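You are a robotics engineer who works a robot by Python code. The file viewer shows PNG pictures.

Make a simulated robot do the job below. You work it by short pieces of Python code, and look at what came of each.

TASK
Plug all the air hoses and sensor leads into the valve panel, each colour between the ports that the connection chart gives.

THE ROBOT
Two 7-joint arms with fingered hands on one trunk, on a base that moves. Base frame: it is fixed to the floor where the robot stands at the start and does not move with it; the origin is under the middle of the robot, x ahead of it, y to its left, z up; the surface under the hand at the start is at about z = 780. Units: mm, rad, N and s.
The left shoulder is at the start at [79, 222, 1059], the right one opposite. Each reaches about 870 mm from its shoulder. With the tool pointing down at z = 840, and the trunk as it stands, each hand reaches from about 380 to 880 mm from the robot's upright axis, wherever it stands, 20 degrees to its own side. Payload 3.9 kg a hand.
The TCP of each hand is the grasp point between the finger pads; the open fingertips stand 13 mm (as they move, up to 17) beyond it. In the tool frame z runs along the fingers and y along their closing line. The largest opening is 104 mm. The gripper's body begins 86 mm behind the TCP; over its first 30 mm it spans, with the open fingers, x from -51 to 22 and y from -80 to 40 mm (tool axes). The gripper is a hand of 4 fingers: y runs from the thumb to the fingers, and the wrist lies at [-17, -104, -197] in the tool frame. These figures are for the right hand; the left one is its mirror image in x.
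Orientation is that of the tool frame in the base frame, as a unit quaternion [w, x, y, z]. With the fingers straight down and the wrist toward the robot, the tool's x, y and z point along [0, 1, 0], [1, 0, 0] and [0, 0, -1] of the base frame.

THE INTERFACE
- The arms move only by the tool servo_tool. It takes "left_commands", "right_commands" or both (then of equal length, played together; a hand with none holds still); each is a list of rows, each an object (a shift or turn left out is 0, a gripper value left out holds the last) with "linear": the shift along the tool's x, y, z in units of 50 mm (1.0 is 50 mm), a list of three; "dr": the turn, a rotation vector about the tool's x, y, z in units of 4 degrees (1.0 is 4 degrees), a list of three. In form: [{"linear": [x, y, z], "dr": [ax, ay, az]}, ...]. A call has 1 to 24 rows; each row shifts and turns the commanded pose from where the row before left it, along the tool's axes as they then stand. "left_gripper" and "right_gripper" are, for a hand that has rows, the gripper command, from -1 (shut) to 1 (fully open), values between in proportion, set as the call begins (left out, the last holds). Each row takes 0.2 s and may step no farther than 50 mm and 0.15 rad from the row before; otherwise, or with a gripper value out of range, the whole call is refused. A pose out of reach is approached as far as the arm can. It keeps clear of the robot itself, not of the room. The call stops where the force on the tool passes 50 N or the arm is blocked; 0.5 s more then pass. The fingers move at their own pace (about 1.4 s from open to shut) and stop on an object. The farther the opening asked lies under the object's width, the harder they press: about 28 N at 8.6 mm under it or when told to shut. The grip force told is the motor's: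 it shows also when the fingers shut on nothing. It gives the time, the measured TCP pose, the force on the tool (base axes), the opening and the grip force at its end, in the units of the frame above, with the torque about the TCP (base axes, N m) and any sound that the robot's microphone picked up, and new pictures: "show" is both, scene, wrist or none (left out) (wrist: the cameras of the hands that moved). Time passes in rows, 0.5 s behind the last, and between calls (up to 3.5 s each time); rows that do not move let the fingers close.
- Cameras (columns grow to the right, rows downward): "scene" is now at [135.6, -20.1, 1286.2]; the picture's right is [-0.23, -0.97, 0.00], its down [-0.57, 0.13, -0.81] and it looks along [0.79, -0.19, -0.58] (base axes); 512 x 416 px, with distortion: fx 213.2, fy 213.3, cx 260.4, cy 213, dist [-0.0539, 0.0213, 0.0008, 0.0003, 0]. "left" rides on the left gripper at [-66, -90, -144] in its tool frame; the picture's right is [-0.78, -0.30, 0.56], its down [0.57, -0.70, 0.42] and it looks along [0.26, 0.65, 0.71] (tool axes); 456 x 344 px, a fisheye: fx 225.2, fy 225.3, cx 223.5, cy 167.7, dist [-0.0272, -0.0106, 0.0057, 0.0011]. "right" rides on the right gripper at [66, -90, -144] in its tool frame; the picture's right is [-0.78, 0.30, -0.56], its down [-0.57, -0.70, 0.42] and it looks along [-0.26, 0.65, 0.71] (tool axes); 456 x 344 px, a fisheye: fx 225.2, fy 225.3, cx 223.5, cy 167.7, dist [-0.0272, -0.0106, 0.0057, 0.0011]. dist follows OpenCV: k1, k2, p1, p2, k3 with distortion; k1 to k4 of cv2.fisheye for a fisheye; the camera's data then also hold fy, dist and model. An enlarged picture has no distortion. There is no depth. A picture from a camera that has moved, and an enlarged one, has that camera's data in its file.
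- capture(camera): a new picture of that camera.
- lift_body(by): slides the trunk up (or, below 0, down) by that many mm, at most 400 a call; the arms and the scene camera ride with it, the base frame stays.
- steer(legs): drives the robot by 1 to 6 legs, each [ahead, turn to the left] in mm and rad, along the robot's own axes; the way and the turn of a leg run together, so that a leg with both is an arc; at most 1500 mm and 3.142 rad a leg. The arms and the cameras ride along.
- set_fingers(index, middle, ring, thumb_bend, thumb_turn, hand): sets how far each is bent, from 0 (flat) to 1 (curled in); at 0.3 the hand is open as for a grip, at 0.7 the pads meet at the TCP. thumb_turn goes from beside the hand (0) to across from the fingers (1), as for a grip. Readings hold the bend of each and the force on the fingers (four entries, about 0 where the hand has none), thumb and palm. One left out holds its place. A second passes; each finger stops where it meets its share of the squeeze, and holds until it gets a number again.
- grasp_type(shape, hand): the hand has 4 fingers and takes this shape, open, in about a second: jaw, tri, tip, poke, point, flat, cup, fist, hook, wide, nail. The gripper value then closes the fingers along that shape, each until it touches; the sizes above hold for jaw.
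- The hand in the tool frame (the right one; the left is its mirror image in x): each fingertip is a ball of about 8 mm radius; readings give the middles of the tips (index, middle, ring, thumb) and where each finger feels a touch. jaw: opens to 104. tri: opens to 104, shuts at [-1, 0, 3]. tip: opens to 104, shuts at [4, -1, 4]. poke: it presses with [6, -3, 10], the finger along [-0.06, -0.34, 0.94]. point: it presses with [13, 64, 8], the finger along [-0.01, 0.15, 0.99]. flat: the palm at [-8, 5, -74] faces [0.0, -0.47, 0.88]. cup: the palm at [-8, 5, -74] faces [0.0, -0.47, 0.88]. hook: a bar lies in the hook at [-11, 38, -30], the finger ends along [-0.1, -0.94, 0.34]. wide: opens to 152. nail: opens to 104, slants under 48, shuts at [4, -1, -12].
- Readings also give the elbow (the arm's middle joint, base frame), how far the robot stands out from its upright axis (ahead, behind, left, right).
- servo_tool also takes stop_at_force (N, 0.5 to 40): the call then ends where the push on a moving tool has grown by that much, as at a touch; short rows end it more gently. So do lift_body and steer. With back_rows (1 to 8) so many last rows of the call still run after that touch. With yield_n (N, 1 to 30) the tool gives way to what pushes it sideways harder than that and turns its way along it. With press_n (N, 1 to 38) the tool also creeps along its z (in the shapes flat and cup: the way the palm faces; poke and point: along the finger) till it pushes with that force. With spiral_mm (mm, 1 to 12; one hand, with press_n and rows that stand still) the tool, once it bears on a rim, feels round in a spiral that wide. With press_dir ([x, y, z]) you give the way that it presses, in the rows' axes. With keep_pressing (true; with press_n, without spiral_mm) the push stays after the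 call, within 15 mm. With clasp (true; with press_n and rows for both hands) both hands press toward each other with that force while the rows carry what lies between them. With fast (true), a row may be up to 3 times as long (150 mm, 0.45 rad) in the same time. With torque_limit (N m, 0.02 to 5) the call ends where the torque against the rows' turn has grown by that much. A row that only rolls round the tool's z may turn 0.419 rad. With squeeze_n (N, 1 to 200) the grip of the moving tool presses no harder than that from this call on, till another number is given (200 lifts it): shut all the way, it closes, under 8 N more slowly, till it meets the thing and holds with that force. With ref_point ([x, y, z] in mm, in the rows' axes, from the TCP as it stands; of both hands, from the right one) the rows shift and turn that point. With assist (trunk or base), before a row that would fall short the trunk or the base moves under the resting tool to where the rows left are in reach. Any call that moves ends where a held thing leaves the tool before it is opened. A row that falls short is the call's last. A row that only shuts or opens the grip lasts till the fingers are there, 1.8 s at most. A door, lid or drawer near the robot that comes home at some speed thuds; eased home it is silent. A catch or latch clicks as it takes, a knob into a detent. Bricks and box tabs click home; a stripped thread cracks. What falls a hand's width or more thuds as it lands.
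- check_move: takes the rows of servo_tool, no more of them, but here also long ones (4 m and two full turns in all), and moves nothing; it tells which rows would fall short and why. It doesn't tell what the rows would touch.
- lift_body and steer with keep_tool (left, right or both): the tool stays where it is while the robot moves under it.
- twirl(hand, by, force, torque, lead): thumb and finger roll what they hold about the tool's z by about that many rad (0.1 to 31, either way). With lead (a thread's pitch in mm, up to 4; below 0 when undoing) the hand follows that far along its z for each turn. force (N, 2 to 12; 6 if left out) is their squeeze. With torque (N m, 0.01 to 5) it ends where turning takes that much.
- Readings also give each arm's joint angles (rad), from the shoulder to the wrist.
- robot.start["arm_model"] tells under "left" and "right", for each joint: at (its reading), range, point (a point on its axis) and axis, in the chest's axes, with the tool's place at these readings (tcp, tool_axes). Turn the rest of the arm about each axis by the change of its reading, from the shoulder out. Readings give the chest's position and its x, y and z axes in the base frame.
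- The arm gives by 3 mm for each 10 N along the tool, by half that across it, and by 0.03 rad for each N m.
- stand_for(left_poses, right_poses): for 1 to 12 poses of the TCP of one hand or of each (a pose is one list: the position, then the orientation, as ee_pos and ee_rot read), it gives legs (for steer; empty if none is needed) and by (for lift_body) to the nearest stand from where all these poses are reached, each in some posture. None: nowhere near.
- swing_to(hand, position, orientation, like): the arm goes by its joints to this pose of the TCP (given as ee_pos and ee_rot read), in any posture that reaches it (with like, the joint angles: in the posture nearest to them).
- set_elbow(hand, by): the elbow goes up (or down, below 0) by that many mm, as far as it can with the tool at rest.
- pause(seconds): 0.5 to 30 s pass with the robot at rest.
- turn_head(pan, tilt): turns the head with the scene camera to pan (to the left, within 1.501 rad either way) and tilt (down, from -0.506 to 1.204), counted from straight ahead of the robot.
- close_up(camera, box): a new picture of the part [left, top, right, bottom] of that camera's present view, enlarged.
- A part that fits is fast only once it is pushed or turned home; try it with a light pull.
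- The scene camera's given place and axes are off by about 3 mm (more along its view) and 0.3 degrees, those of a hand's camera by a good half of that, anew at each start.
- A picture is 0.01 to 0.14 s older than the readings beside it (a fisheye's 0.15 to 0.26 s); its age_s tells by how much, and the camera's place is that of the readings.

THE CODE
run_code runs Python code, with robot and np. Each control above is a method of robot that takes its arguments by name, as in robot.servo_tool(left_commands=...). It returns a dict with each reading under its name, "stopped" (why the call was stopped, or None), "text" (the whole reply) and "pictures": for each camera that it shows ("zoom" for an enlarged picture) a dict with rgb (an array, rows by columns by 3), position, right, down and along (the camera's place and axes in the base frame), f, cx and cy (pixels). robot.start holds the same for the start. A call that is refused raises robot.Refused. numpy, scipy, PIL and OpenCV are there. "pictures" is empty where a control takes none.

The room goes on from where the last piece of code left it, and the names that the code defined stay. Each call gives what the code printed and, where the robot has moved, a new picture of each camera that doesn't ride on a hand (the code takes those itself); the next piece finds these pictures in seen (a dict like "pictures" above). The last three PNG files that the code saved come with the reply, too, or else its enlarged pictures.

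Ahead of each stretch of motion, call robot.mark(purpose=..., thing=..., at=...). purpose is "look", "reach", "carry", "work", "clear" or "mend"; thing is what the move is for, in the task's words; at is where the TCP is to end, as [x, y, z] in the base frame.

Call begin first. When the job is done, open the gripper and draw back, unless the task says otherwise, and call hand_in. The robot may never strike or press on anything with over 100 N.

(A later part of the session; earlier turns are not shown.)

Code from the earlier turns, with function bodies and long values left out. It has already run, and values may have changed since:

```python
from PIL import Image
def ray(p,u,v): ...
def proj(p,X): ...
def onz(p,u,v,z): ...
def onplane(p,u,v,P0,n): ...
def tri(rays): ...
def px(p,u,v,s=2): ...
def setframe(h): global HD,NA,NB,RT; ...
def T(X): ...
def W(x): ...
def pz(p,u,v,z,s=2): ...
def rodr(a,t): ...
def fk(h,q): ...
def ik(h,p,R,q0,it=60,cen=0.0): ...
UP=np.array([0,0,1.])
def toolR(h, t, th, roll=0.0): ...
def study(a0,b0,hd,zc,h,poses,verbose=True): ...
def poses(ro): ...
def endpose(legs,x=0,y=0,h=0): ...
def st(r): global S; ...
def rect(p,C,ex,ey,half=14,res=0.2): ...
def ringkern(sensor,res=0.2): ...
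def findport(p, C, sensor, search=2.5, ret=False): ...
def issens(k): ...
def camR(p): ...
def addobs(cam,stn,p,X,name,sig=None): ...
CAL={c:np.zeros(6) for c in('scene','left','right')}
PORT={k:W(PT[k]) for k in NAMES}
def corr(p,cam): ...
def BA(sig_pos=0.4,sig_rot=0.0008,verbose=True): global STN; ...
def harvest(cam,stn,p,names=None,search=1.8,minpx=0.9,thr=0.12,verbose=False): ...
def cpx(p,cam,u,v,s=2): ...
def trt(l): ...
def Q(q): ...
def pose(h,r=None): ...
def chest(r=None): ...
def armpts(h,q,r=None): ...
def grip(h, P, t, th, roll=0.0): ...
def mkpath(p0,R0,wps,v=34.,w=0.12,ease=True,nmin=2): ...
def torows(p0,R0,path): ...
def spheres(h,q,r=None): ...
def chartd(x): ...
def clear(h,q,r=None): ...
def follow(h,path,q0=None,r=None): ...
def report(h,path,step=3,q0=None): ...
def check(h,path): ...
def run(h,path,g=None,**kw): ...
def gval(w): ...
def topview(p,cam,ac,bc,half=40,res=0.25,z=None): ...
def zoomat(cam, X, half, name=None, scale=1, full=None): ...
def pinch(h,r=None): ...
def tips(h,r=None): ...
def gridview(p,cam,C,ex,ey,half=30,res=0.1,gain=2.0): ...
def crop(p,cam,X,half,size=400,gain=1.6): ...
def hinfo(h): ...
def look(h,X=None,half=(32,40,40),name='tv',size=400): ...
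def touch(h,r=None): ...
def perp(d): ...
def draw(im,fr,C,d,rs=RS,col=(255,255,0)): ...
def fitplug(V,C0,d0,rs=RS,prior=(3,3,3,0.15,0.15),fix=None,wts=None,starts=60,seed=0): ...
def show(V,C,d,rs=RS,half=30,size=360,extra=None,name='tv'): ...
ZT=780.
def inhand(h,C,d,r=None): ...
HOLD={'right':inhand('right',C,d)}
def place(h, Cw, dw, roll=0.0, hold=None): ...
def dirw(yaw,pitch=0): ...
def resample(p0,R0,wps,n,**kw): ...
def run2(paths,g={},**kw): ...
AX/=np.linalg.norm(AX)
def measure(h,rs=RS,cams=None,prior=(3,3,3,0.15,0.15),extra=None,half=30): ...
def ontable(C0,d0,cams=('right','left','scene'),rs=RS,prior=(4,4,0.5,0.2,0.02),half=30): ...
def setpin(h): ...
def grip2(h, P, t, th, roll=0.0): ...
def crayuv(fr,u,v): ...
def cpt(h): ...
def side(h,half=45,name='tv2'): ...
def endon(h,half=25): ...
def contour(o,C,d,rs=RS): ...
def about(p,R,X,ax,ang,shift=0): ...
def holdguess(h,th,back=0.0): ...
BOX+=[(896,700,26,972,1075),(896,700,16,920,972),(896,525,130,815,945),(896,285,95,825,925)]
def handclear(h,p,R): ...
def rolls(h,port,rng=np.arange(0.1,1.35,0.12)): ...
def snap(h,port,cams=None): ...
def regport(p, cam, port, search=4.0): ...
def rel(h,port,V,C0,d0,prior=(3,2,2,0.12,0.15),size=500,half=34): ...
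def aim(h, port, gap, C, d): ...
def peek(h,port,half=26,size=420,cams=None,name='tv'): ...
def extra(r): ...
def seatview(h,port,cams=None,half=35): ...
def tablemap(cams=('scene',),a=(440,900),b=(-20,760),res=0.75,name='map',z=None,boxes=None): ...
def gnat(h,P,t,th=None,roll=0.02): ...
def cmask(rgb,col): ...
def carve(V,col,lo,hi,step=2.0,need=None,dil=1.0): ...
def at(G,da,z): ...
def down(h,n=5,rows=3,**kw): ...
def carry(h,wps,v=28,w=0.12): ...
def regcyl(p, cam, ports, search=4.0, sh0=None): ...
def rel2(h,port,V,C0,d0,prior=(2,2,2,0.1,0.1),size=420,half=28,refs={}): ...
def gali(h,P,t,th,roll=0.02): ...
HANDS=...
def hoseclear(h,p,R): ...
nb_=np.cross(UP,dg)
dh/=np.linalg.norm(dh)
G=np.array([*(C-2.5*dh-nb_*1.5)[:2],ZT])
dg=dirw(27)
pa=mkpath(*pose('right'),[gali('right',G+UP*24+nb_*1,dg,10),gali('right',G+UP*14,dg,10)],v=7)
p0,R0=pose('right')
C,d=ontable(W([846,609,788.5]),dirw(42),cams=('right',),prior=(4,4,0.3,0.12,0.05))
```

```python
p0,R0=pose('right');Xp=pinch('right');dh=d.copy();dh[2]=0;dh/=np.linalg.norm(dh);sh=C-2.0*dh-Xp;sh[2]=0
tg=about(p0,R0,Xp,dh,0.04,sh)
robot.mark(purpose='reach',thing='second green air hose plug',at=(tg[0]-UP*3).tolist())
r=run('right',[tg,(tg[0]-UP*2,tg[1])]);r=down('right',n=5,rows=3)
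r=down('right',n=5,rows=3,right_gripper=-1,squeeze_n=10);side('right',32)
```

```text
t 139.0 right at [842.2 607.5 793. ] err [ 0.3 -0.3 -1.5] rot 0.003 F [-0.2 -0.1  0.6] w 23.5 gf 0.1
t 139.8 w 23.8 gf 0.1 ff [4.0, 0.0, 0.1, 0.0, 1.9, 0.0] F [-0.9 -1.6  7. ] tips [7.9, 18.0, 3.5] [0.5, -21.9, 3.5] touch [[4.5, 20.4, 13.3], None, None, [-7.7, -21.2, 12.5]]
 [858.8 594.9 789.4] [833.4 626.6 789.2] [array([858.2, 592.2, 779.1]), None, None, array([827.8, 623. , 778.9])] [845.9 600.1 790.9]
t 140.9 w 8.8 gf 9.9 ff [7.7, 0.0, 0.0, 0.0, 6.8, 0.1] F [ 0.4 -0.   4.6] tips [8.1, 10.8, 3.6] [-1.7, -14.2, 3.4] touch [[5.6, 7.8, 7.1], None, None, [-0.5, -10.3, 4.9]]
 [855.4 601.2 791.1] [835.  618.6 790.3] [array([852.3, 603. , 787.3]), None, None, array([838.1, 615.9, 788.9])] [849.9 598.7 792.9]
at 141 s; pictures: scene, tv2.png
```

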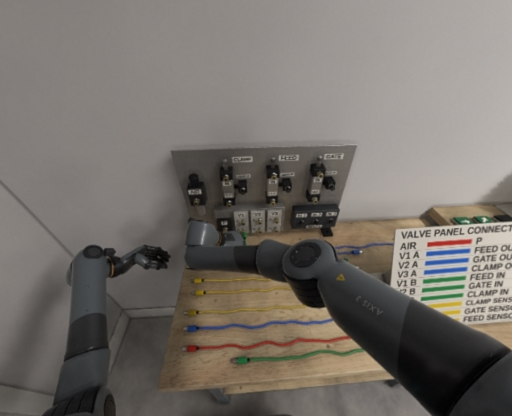

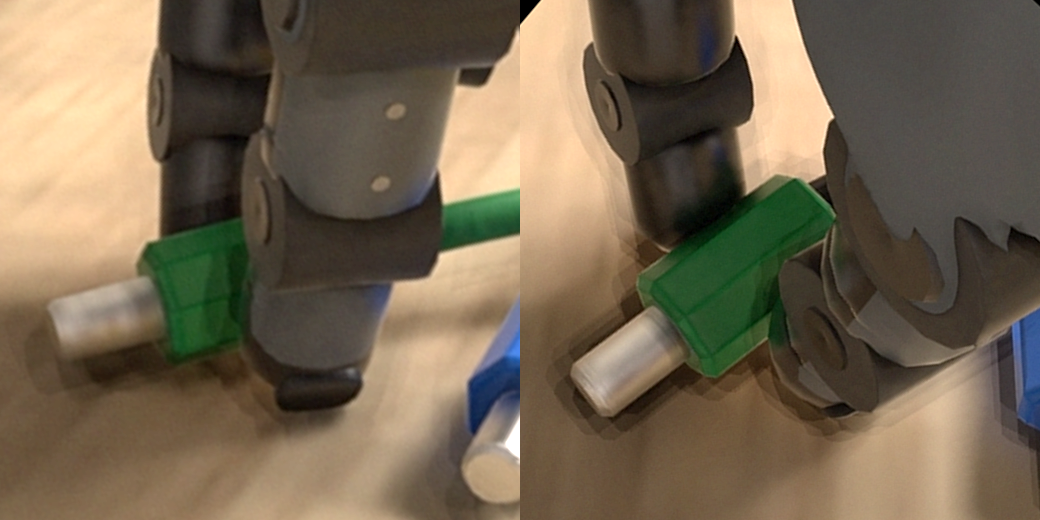

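```python
def gcur(h,P,t,th,roll=0.0):
    setpin(h);return grip2(h,P,t,np.radians(th),roll*(1 if h=='right' else -1))
p0,R0=pose('right');Gp=W([764,632,ZT]);dp=dirw(82)
pa=[(p0+UP*6,R0)]+mkpath(p0+UP*6,R0,[(p0+W([-10,6,24]),R0),gcur('right',W([800,625,ZT+36]),dirw(65),14),gcur('right',Gp+UP*24,dp,17),gcur('right',Gp+UP*12.5,dp,20)],v=20)
print(check('right',pa),min(handclear('right',*x) for x in pa[1:]),min(hoseclear('right',*x) for x in pa))
robot.mark(purpose='carry',thing='second green air hose plug',at=pa[-1][0].tolist())
r=run('right',pa,g=-1,squeeze_n=14);hinfo('right');ims=[endon('right')]
def pivot(h,degs,n=4):
    p0,R0=pose(h);Xp=pinch(h);ft=tips(h);ax=W(ft[0]-ft[3])*(1 if h=='right' else -1);ax[2]=0;ax/=np.linalg.norm(ax)
    pa=[about(p0,R0,Xp,ax,np.radians(a)) for a in degs]
    r=run(h,pa,press_n=n,press_dir=(pa[len(pa)//2][1].T@-UP).tolist());hinfo(h);print(tips(h)[0],tips(h)[3],touch(h),cpt(h),'tilt',np.degrees(np.arccos(-pose(h)[1][2,2])))
robot.mark(purpose='work',thing='second green air hose plug, turned in the pinch',at=pa[-1][0].tolist())
pivot('right',[0,4,8,12,15,15,15]);ims.append(endon('right'))
Xp=pinch('right');ims.append(crop(zoomat('right',Xp,30),'right',Xp,25,300,2.0)[0])
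Image.fromarray(np.hstack(ims)).save('tv2.png')
```

```text
every row is in reach (6.3, 'V1 B/13') (1.6, '12@822')
t 143.4 right at [764.  627.7 792.1] err [ 0.2  0.3 -2.5] rot 0.002 F [-0.6 -0.2  2.2] w 9.3 gf 8.9
t 143.4 w 9.3 gf 8.9 ff [9.4, 0.1, 0.0, 0.1, 7.1, 0.0] F [-0.6 -0.2  2.2] tips [8.1, 10.8, 3.6] [-1.7, -14.2, 3.4] touch [[4.7, 7.6, 6.4], None, None, [0.8, -7.7, 3.1]]
t 145.1 right at [763.7 627.6 791.5] err [-0.2  0.3  0.7] rot 0.004 F [-0.8 -0.6  3. ] w 7.1 gf 14.2
t 145.1 w 7.1 gf 14.2 ff [15.9, 0.0, 0.0, 0.0, 13.4, 0.0] F [-0.8 -0.6  3. ] tips [7.7, 9.6, 5.4] [-2.1, -12.2, 1.6] touch [[6.4, 7.2, 5.9], None, None, [0.2, -8.1, 2.5]]
[776.2 631.9 789.2] [752.1 632.3 791.6] [array([773.5, 632.3, 788.6]), None, None, array([756.9, 632.6, 791.2])] [770.1 629.3 793.6] tilt 34.72998882602436
at 145 s; pictures: scene, tv2.png
```

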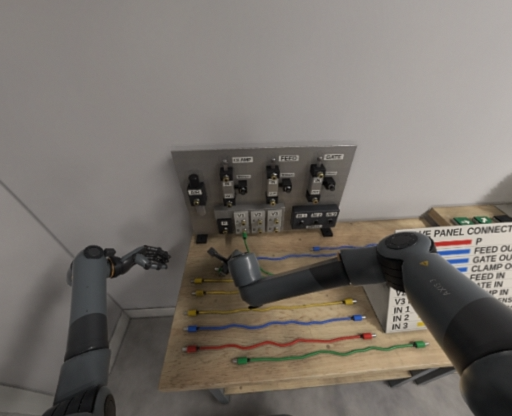

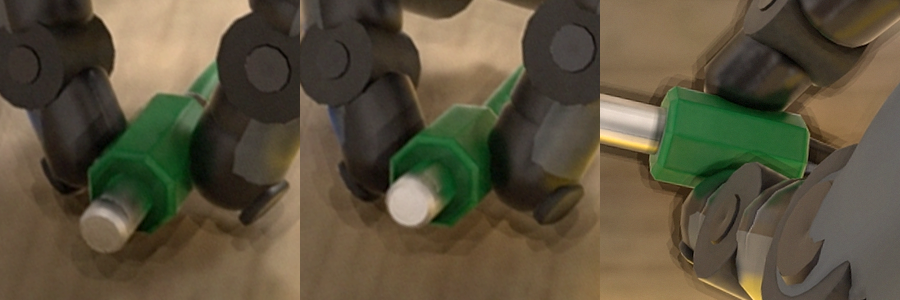

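```python
HOLD['right']=holdguess('right',np.radians(26),1.0);print(HOLD['right'],T(S['right_elbow']),S['right_joint angles'],clear('right',S['right_joint angles']))
for ro in np.arange(0.4,1.5,0.12):
    tg=place('right',PORT['V2 B']-AX*12,AX,ro);print(round(ro,2),T(tg[0]+tg[1]@[68,-95,-150]).round(),handclear('right',*tg),hoseclear('right',*tg),'low',round(min(T(tg[0]+tg[1]@np.array(c))[2]-r_ for c,r_ in HANDS)-ZT))
ro=1.0;pre=T(PORT['V2 B']-AX*40)
pa=carry('right',[((762,625,825),80,0.1),((765,575,872),55,0.5),((800,510,868),15,0.9),(pre,0,ro)],v=28,w=0.14)
f=report('right',pa,4);print(len(pa),check('right',pa+[place('right',PORT['V2 B']-AX*10,AX,ro)]),min(hoseclear('right',*x) for x in pa))
```

```text
(array([ 3.3, -1.7,  4.5]), array([ 0.8, -0.4,  0.4])) [ 543.9  245.7 1103.4] [1.159, 0.503, -1.73, 1.616, 0.382, -0.923, 2.611] {'chart': (95, 'fore'), 'table': 0, 'panel': 74, 'elb': array([ 543.,  246., 1103.])}
0.4 [ 906.  476. 1032.] (-10.8, 'box450/11') (42.7, '3@822') low 58
0.52 [ 906.  453. 1029.] (-17.0, 'box450/11') (45.3, '3@818') low 55
0.64 [ 906.  432. 1023.] (-17.0, 'box424/11') (47.8, '3@818') low 52
0.76 [ 906.  411. 1014.] (-17.0, 'box402/11') (50.2, '3@818') low 48
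0.88 [ 906.  391. 1003.] (-9.8, 'box402/11') (50.7, '2@791') low 43
1.0 [906. 373. 989.] (-0.6, 'V2 A/7') (50.2, '2@791') low 38
1.12 [906. 357. 974.] (2.1, 'V2 A/7') (49.5, '2@791') low 34
1.24 [906. 342. 957.] (0.2, 'box306/11') (48.7, '2@791') low 30
1.36 [906. 330. 938.] (-4.3, 'box285/11') (47.7, '2@788') low 26
1.48 [906. 320. 917.] (-17.0, 'box285/11') (46.7, '2@788') low 23
0 [763. 627. 801.] [ 1.22  0.48 -1.73  1.64  0.51 -1.01  2.56] e0.0 {'chart': (100, 'fore'), 'table': 13, 'panel': 76, 'elb': array([ 551.,  257., 1117.])}
4 [762. 600. 857.] [ 1.34  0.5  -1.54  1.65  1.05 -1.31  2.48] e0.0 {'chart': (118, 'fore'), 'table': 70, 'panel': 75, 'elb': array([ 563.,  265., 1157.])}
8 [766. 554. 874.] [ 1.27  0.62 -1.35  1.6   1.39 -1.38  2.57] e0.0 {'chart': (106, 'fore'), 'table': 80, 'panel': 29, 'elb': array([ 553.,  227., 1153.])}
12 [788. 514. 871.] [ 1.13  0.75 -1.23  1.61  1.52 -1.26  2.82] e0.0 {'chart': (96, 'fore'), 'table': 68, 'panel': 3, 'elb': array([ 529.,  182., 1135.])}
16 [837. 492. 846.] [ 1.04  0.74 -1.18  1.48  1.52 -1.08  3.  ] e0.2 {'chart': (77, 'fore'), 'table': 38, 'panel': -14, 'elb': array([ 519.,  179., 1113.])}
min chart (77, 'fore') table 13 panel -14 maxerr 0.2
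17 every row is in reach (22.5, '5@782')
at 145 s; pictures: scene
```

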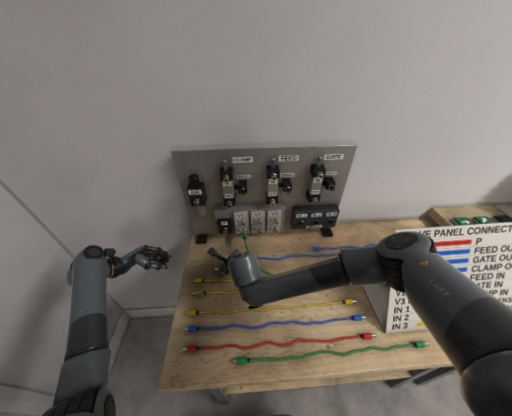

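```python
r=st(robot.set_fingers(thumb_turn=0.935,hand='right'));hinfo('right');print(tips('right')[0],tips('right')[3],touch('right'))
HOLD['right']=holdguess('right',np.radians(26),1.0);print(HOLD['right'])
ims=[endon('right')];Xp=pinch('right');ims.append(crop(zoomat('right',Xp,30),'right',Xp,25,300,2.0)[0])
Image.fromarray(np.hstack(ims)).save('tv2.png')
for ro in np.arange(0.4,1.5,0.15):
    tg=place('right',PORT['V2 B']-AX*12,AX,ro);print(round(ro,2),T(tg[0]+tg[1]@[68,-95,-150]).round(),handclear('right',*tg),'low',round(min(T(tg[0]+tg[1]@np.array(c))[2]-r_ for c,r_ in HANDS)-ZT))
ro=1.0;pre=T(PORT['V2 B']-AX*40);y0=np.degrees(np.arctan2(*T(pose('right')[1]@HOLD['right'][1])[1::-1]));print(y0)
pa=carry('right',[((763,625,825),y0,0.1),((768,575,872),45,0.5),((800,510,868),12,0.9),(pre,0,ro)],v=28,w=0.14)
f=report('right',pa,0);print(len(pa),check('right',pa+[place('right',PORT['V2 B']-AX*10,AX,ro)]),min(hoseclear('right',*x) for x in pa))
```

```text
t 146.0 w 10.6 gf 14.7 ff [16.8, 0.0, 0.1, 0.0, 13.5, 0.0] F [-2.4 -0.4  3.5] tips [7.3, 10.7, 5.1] [6.2, -14.4, 3.1] touch [[7.8, 7.2, 6.6], None, None, [6.0, -7.4, 3.1]]
[776.  630.6 790.2] [753.2 639.4 796.4] [array([773.3, 633.3, 789.9]), None, None, array([759.3, 636.3, 794.9])]
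(array([ 7.3, -2. ,  5.2]), array([ 0.9, -0.1,  0.4]))
0.4 [ 864.  512. 1035.] (15.2, 'V2 A/7') low 55
0.55 [ 864.  483. 1035.] (13.3, 'V2 A/7') low 50
0.7 [ 864.  455. 1032.] (12.4, 'V2 A/7') low 46
0.85 [ 864.  427. 1024.] (6.4, 'FEED SENSOR/11') low 41
1.0 [ 863.  401. 1012.] (1.8, 'FEED SENSOR/11') low 37
1.15 [863. 378. 996.] (12.9, 'V2 A/7') low 33
1.3 [863. 356. 977.] (14.5, 'V2 A/7') low 28
1.45 [863. 338. 955.] (17.0, 'V2 A/7') low 23
66.68898763733505
16 [833. 492. 845.] [ 0.83  0.73 -1.08  1.68  0.96 -1.07  3.  ] e0.9 {'chart': (86, 'fore'), 'table': 37, 'panel': 28, 'elb': array([ 486.,  166., 1066.])}
min chart (86, 'fore') table 18 panel 28 maxerr 3.3
17 every row is in reach (22.9, '5@782')
at 147 s; pictures: scene, tv2.png
```

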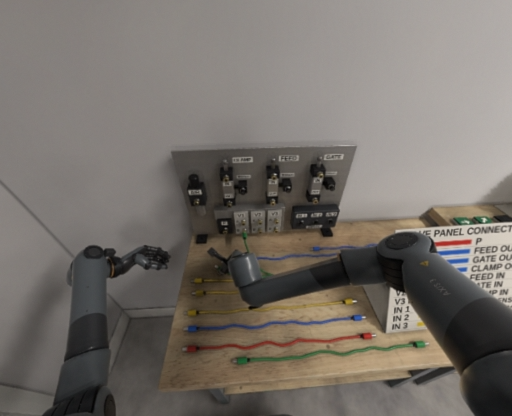

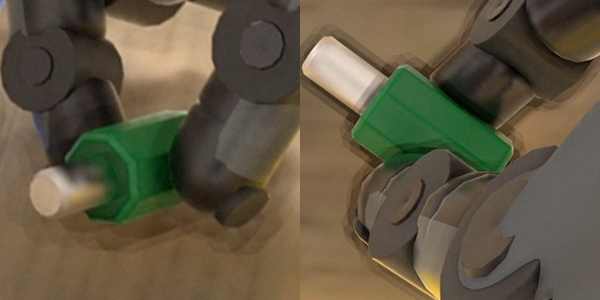

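```python
ro=0.55
pa=carry('right',[((763,625,825),y0,0.1),((768,575,872),42,0.35),((800,510,868),10,0.5),(pre,0,ro)],v=30,w=0.14)
robot.mark(purpose='carry',thing='second green air hose plug to V2 B',at=pa[-1][0].tolist())
r=run('right',pa);hinfo('right')
V,C0,d0=snap('right','V2 B');C,d=rel2('right','V2 B',V,C0,d0,prior=(3,2.5,2.5,0.15,0.18),half=32,size=480)
```

```text
t 150.3 right at [833.8 492.8 842.5] err [ 1.   0.8 -2.9] rot 0.007 F [ 0.  -0.5 -0.3] w 10.5 gf 12.3
t 150.3 w 10.5 gf 12.3 ff [12.1, 0.1, 0.0, 0.0, 12.2, 0.1] F [ 0.  -0.5 -0.3] tips [8.3, 11.7, 4.9] [8.7, -12.7, 2.1] touch [[8.6, 7.6, 4.4], None, None, [6.6, -8.2, 3.6]]
right cyl [ 3.4 -0.5  0.8] 0.67 ring [ 2.9 -0.5  0.7] 0.44 True
left cyl [2.6 0.8 0.6] 0.85 ring [-0.5 -0.2  0.1] 0.65 False
axis [ 0.969 -0.245  0.037] hold [ 5.2 -2.3  1.6] [0.952 0.114 0.285] [0.3 0.6] tip-port [-18.2  -5.9   0.2]
at 150 s; pictures: scene, tv.png
```

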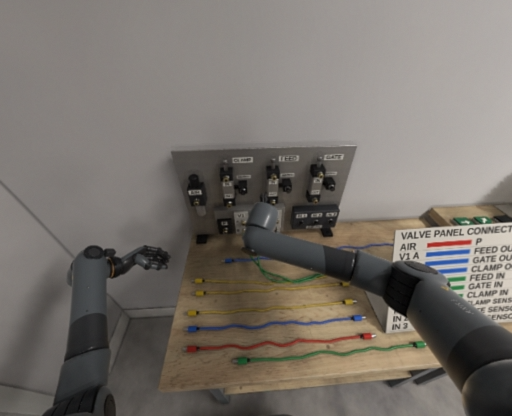

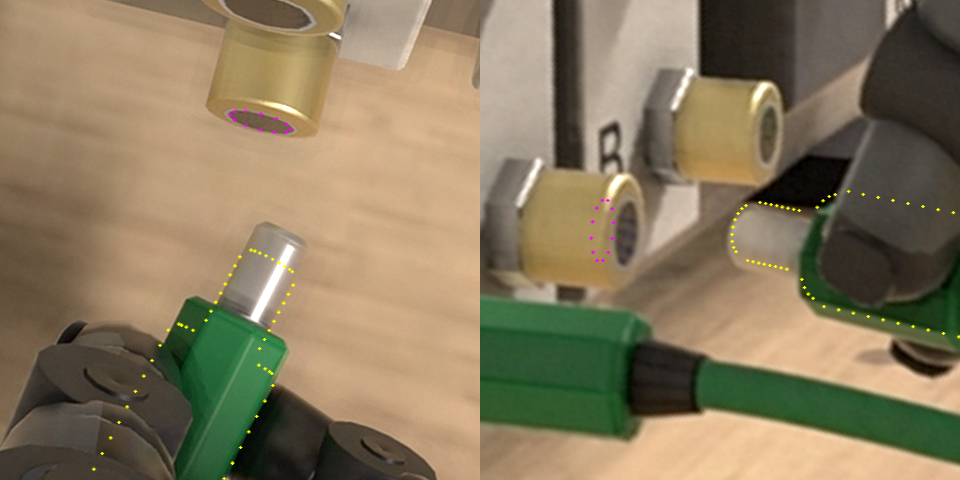

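```python
print(list(V.keys()));print(HOLD);print(CAL)
out=rel('right','V2 B',V,C0,d0)
print(out)
hinfo('right')
```

```text
['right', 'left']
{'right': (array([ 7.3, -2. ,  5.2]), array([ 0.9, -0.1,  0.4]))}
{'scene': array([ 0. , -0. ,  0. , -1.6, -2.4, -0. ]), 'left': array([ 0. , -0. ,  0. ,  1. , -0.5, -1.9]), 'right': array([-0. , -0. ,  0. , -1.2,  0.7, -0.7]), 'raw': array([0., 0., 0., 0., 0., 0.])}
right shift [ 2.9 -0.5  0.7] score 0.44
left shift [-0.5 -0.2  0.1] score 0.65
axis [ 0.964 -0.243  0.105] hold [ 8.9 -0.8  4.4] [0.97  0.076 0.231] [0.5 0.6] tip-port [-13.9  -6.9   0.2]
(array([ 958.5, -189.9,  842.5]), array([ 0.6, -0.8,  0.1]))
t 150.3 w 10.5 gf 12.3 ff [12.1, 0.1, 0.0, 0.0, 12.2, 0.1] F [ 0.  -0.5 -0.3] tips [8.3, 11.7, 4.9] [8.7, -12.7, 2.1] touch [[8.6, 7.6, 4.4], None, None, [6.6, -8.2, 3.6]]
at 150 s; pictures: tv.png
```

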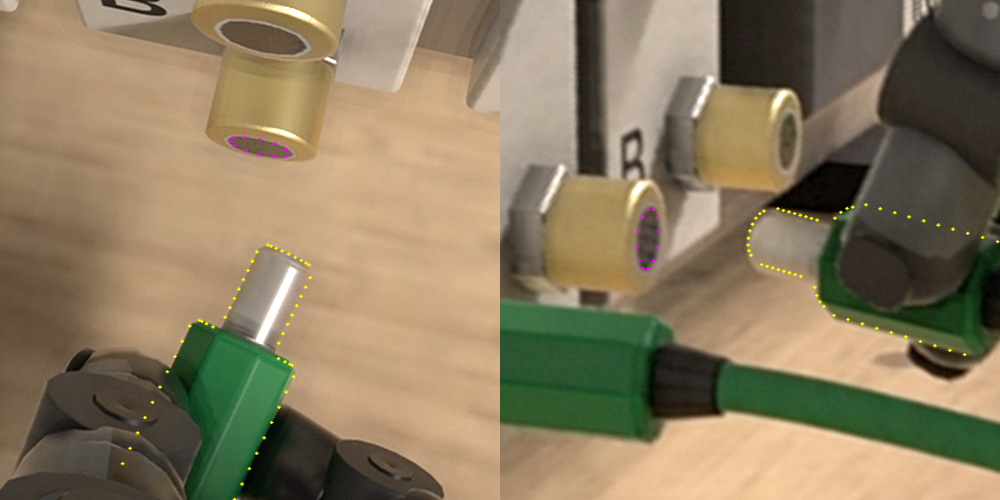

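```python
C,d=out;HOLD['right']=inhand('right',C,d)
p,R=aim('right','V2 B',3.0,C,d)
print(T(p),T(pose('right')[0]),handclear('right',p,R),hoseclear('right',p,R))
p2,R2=aim('right','V2 B',-13,C,d);print(handclear('right',p2,R2),T(p2+R2@[66,-90,-144]))
pa=mkpath(*pose('right'),[(p,R)],v=8,w=0.08)
print(len(pa));report('right',pa,1)
```

```text
[844.2 491.4 846. ] [833.8 492.8 842.5] (15.6, 'box450/11') (45.4, '7@842')
(3.7, 'box450/11') [ 884.1  485.8 1026.5]
5
0 [835. 493. 843.] [ 0.92  0.51 -1.11  1.54  0.71 -1.51  2.96] e0.0 {'chart': (91, 'fore'), 'table': 48, 'panel': 23, 'elb': array([ 514.,  230., 1058.])}
1 [838. 492. 844.] [ 0.93  0.51 -1.1   1.52  0.76 -1.5   2.88] e0.0 {'chart': (91, 'fore'), 'table': 50, 'panel': 14, 'elb': array([ 516.,  229., 1062.])}
2 [841. 492. 845.] [ 0.95  0.52 -1.1   1.5   0.8  -1.48  2.79] e0.0 {'chart': (90, 'fore'), 'table': 51, 'panel': 5, 'elb': array([ 519.,  229., 1067.])}
3 [843. 491. 846.] [ 0.97  0.52 -1.1   1.47  0.84 -1.48  2.72] e0.0 {'chart': (91, 'fore'), 'table': 52, 'panel': -1, 'elb': array([ 522.,  230., 1071.])}
4 [844. 491. 846.] [ 0.97  0.52 -1.09  1.46  0.85 -1.47  2.68] e0.0 {'chart': (91, 'fore'), 'table': 53, 'panel': -4, 'elb': array([ 523.,  230., 1073.])}
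min chart (90, 'fore') table 48 panel -4 maxerr 0.0
at 150 s; pictures: none, as the robot has not moved
```

```python
print(BOX);print(HANDS)
for dr in np.arange(-0.3,0.45,0.05):
    p3,R3=about(p2,R2,PORT['V2 B'],AX,dr);print(round(dr,2),T(p3+R3@[66,-90,-144]).round(),handclear('right',p3,R3),hoseclear('right',p3,R3))
```

```text
[(896, 595.5, 19, 958, 1094), (905, 595.5, 8, 1094, 1135), (896, 547.5, 14, 1010, 1042), (905, 569.5, 10, 1018, 1034), (896, 450.6, 19, 958, 1094), (905, 450.6, 8, 1094, 1135), (896, 402.6, 14, 1010, 1042), (905, 424.6, 10, 1018, 1034), (896, 306, 19, 958, 1094), (905, 306, 8, 1094, 1135), (896, 258, 14, 1010, 1042), (905, 280, 10, 1018, 1034), (896, 700, 26, 972, 1075), (896, 700, 16, 920, 972), (896, 525, 130, 815, 945), (896, 285, 95, 825, 925)]
[((11, 33, -22), 10), ((12, 28, -65), 13), ((-33, 28, -27), 10), ((-31, 0, -27), 10), ((-11, 30, -19), 10), ((-38, 22, -68), 13), ((-13, -5, -95), 36), ((5, -28, -20), 11), ((2, -45, -45), 14), ((0, -50, -70), 18), ((-17, -60, -140), 42), ((68, -95, -150), 17), ((-36, 26, -48), 10), ((-11, 28, -45), 10), ((12, 32, -45), 10)]
-0.3 [ 884.  540. 1021.] (-17.0, 'CLAMP SENSOR/11') (36.9, '7@845')
-0.25 [ 884.  531. 1023.] (-12.1, 'CLAMP SENSOR/11') (38.6, '7@845')
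-0.2 [ 884.  522. 1024.] (-2.6, 'CLAMP SENSOR/11') (40.3, '7@845')
-0.15 [ 884.  513. 1026.] (4.8, 'box547/11') (41.9, '7@845')
-0.1 [ 884.  504. 1026.] (6.8, 'V3 B/0') (43.6, '7@845')
-0.05 [ 884.  495. 1027.] (6.1, 'V3 B/0') (45.2, '7@845')
-0.0 [ 884.  486. 1027.] (3.7, 'box450/11') (46.9, '7@845')
0.05 [ 884.  477. 1026.] (-3.0, 'box450/11') (48.5, '7@845')
0.1 [ 884.  468. 1025.] (-5.2, 'box450/11') (50.1, '7@845')
0.15 [ 884.  459. 1023.] (-5.2, 'box450/11') (51.7, '7@845')
0.2 [ 884.  450. 1021.] (-5.2, 'box450/11') (53.2, '7@845')
0.25 [ 884.  441. 1019.] (-5.1, 'box450/11') (54.7, '7@845')
0.3 [ 884.  432. 1016.] (-5.1, 'box450/11') (56.2, '7@845')
0.35 [ 884.  424. 1013.] (-6.5, 'FEED SENSOR/11') (57.7, '7@845')
0.4 [ 884.  416. 1009.] (-12.2, 'FEED SENSOR/11') (59.1, '7@845')
at 150 s; pictures: none, as the robot has not moved
```

```python
p,R=about(p,R,PORT['V2 B'],AX,-0.07)
robot.mark(purpose='carry',thing='green hose plug to V2 B',at=p.tolist())
run('right',mkpath(*pose('right'),[(p,R)],v=8,w=0.08))
V,C0,d0=snap('right','V2 B')
C,d=rel2('right','V2 B',V,C0,d0,refs={'right':['V2 A']});hinfo('right')
```

```text
t 151.6 right at [844.7 491.1 846.5] err [ 0.5 -0.4  0.3] rot 0.005 F [-0.1 -0.1 -0.4] w 10.5 gf 11.8
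right cyl [ 1.9 -1.9  0.2] 0.66 ring [-1.  -1.4 -0. ] 0.19 False
left cyl [ 0.2 -0.1  0.5] 0.85 ring [-0.6 -0.3  0.3] 0.72 True
axis [ 1.    -0.014 -0.027] hold [ 7.9 -1.3  5.8] [0.964 0.097 0.247] [0.5 0.5] tip-port [-3.2  0.5 -1.5]
t 151.6 w 10.5 gf 11.8 ff [12.1, 0.0, 0.0, 0.0, 12.2, 0.1] F [-0.1 -0.1 -0.4] tips [8.3, 11.7, 4.9] [8.7, -12.7, 2.1] touch [[8.0, 6.4, 4.9], None, None, [7.1, -7.8, 3.1]]
at 152 s; pictures: scene, tv.png
```

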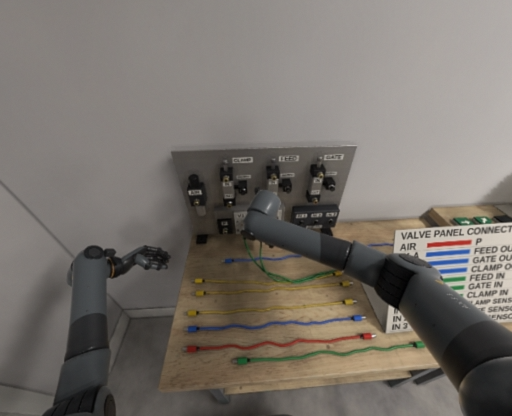

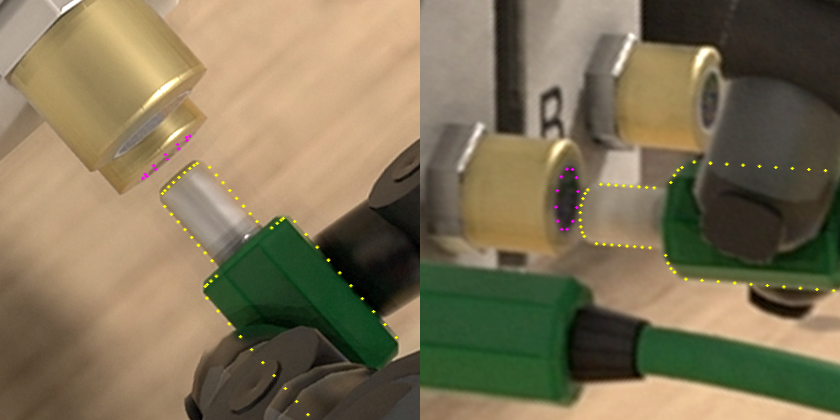

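```python
def enter(h,port,C,d,depth=8,f=3.0,off=(0,0,0),gap=1.5):
    p1,R1=aim(h,port,gap,C,d);p1=p1+W(np.array(off,float))
    robot.mark(purpose='work',thing='plug into '+port,at=(p1+AX*(gap+depth)).tolist())
    n=int(np.ceil((gap+depth)/2.5));pa=[(p1,R1)]+[(p1+AX*(gap+depth)*(i+1)/n,R1) for i in range(n)]
    r=run(h,pa,stop_at_force=f);print(extra(r));hinfo(h);print('went',T(pose(h)[0]-p1)[0]-gap);return p1+AX*gap,R1
pe,Re=enter('right','V2 B',C,d,off=(0,0,0.3))
peek('right','V2 B')
```

```text
STOPPED: stopped in row 5 (right hand): the force on the tool changed by as much as was asked; the commanded pose now lies on the row's line, as far along as the tool got
t 153.3 right at [850.4 491.2 848.2] err [-5.4  1.1  0.8] rot 0.001 F [-0.8  0.1  1.1] w 10.5 gf 12.0
["stopped in row 5 (right hand): the force on the tool changed by as much as was asked; the commanded pose now lies on the row's line, as far along as the tool got"]
t 153.3 w 10.5 gf 12.0 ff [12.0, 0.0, 0.1, 0.0, 12.4, 0.0] F [-0.8  0.1  1.1] tips [8.3, 11.7, 4.9] [8.7, -12.7, 2.1] touch [[8.1, 7.0, 4.3], None, None, [7.0, -8.3, 2.4]]
went 2.55783282914381
at 153 s; pictures: scene, tv.png
```

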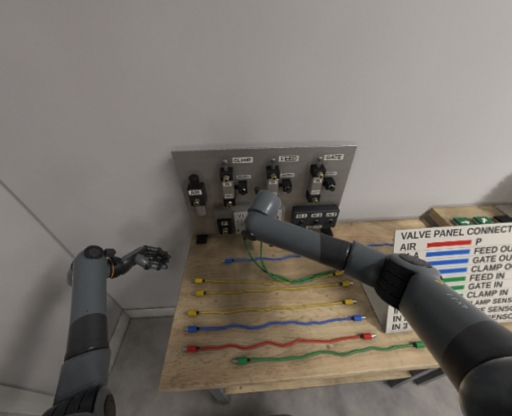

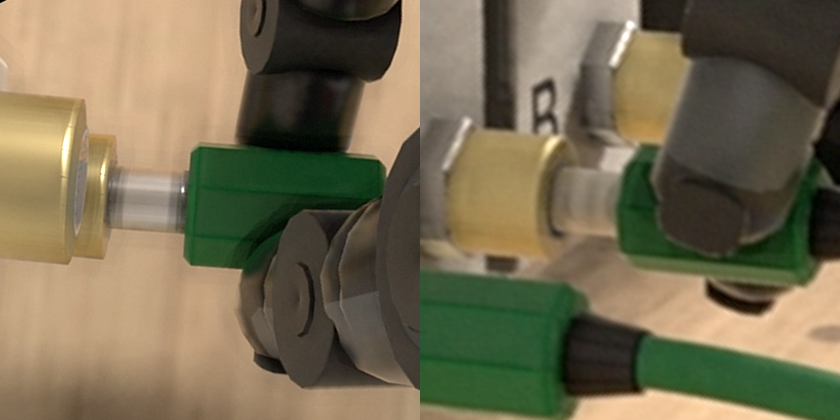

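```python
def relrows(h,steps,R=None):
    R=pose(h)[1] if R is None else R
    return [{'linear':(R.T@W(np.array(s,float))/50).tolist()} for s in steps]
def nudge(h,steps,**kw):
    p0=pose(h)[0];r=st(robot.servo_tool(**{h+'_commands':relrows(h,steps)},**kw))
    print('moved',T(pose(h)[0]-p0),'cpt',cpt(h),[x[:60] for x in extra(r)]);hinfo(h);return r
r=nudge('right',[(2.0,0.2,0.5),(2.0,0.2,0.3),(1.5,0.2,0)],stop_at_force=8)
seatview('right','V2 B')
```

```text
moved [ 5.1 -0.8 -1.1] cpt [855.1 490.  850.8] []
t 154.3 w 10.5 gf 12.5 ff [12.8, 0.0, 0.0, 0.0, 12.6, 0.0] F [-3.8  0.2 -0.4] tips [8.3, 11.7, 4.9] [7.3, -14.2, 2.1] touch [[8.5, 6.6, 3.6], None, None, [7.6, -7.9, 3.5]]
at 154 s; pictures: scene, tv.png
```

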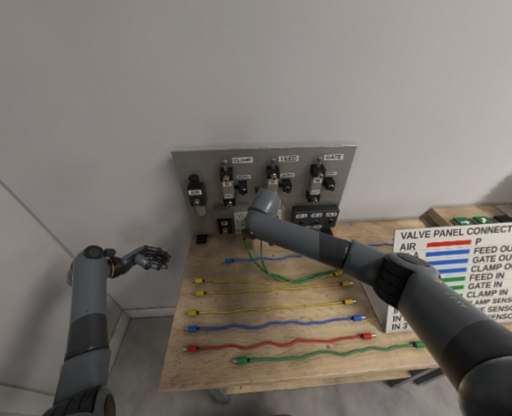

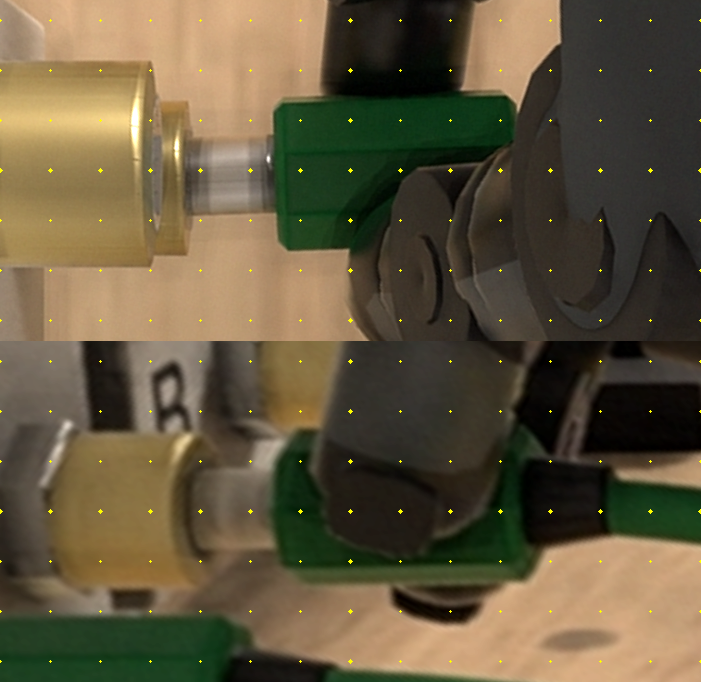

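```python
r=nudge('right',[(0,0,0),(2.0,0.8,0.2),(2.0,0.8,0.2)],squeeze_n=48)
seatview('right','V2 B');print(S['right_finger bends'] if 'right_finger bends' in S else [k for k in S if 'right' in k])
```

```text
moved [-0.6  2.4  1. ] cpt [855.  493.  846.2] []
t 155.0 w 10.5 gf 12.5 ff [12.9, 0.0, 0.0, 0.1, 11.5, 0.1] F [-8.7 -0.2 -0.4] tips [8.3, 11.7, 4.9] [10.1, -13.6, 2.5] touch [[9.0, 6.7, 3.9], None, None, [8.6, -8.4, 2.5]]
['right_ee_pos', 'right_ee_rot', 'right_force', 'right_ft_torque', 'right_grip_width', 'right_grip_force', 'right_shape', 'right_bend', 'right_finger forces', 'right_fingertips', 'right_touch', 'right_joint angles', 'right_elbow', "right joints allow a turn about the tool's z of"]
at 155 s; pictures: scene, tv.png
```

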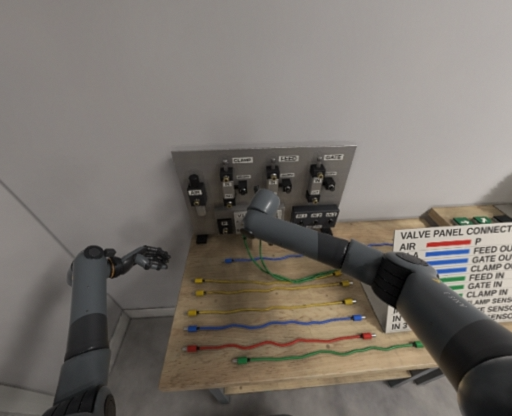

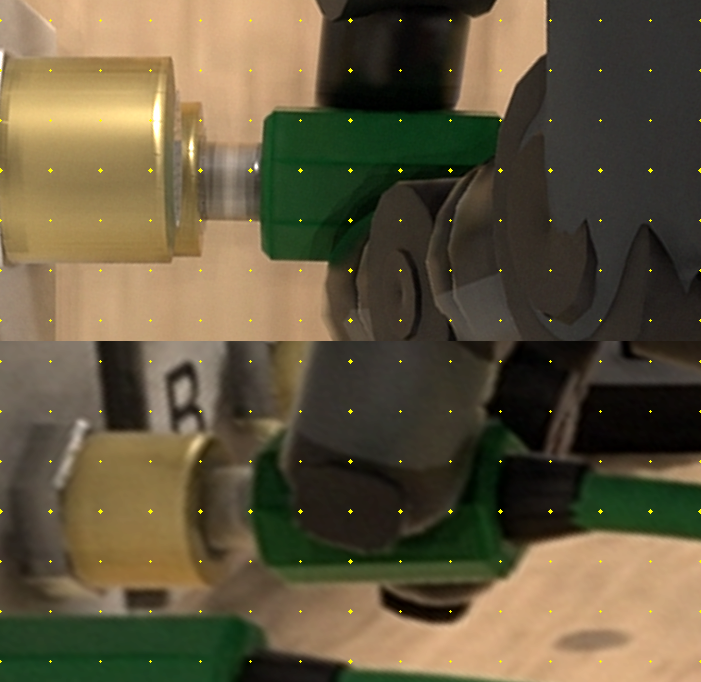

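```python
print(S['right_bend'])
st(robot.set_fingers(hand='right',index=0.8,thumb_bend=0.8));hinfo('right');print(S['right_bend'])
r=nudge('right',[(2.5,0.5,0.2),(2.5,0.5,0.0),(2.5,0.3,0),(1.5,0,0)])
seatview('right','V2 B')
```

```text
[0.66, 1.0, 1.0, 0.66, 0.95]
t 156.2 w 10.4 gf 12.3 ff [12.3, 0.0, 0.0, 0.1, 12.5, 0.1] F [-7.7  0.1 -0.4] tips [8.1, 15.0, 5.0] [9.1, -10.2, 2.7] touch [[8.2, 9.4, 5.1], None, None, [8.3, -5.4, 2.7]]
[0.63, 1.0, 1.0, 0.68, 0.96]
moved [ 7.2 -0.  -0.1] cpt [863.3 491.  848.4] []
t 157.3 w 9.4 gf 12.1 ff [12.2, 0.0, 0.0, 0.0, 12.2, 0.0] F [-12.3  -0.1  -0.1] tips [8.1, 13.7, 5.6] [9.1, -10.2, 2.7] touch [[8.4, 10.1, 3.8], None, None, [9.0, -4.6, 2.8]]
at 157 s; pictures: scene, tv.png
```

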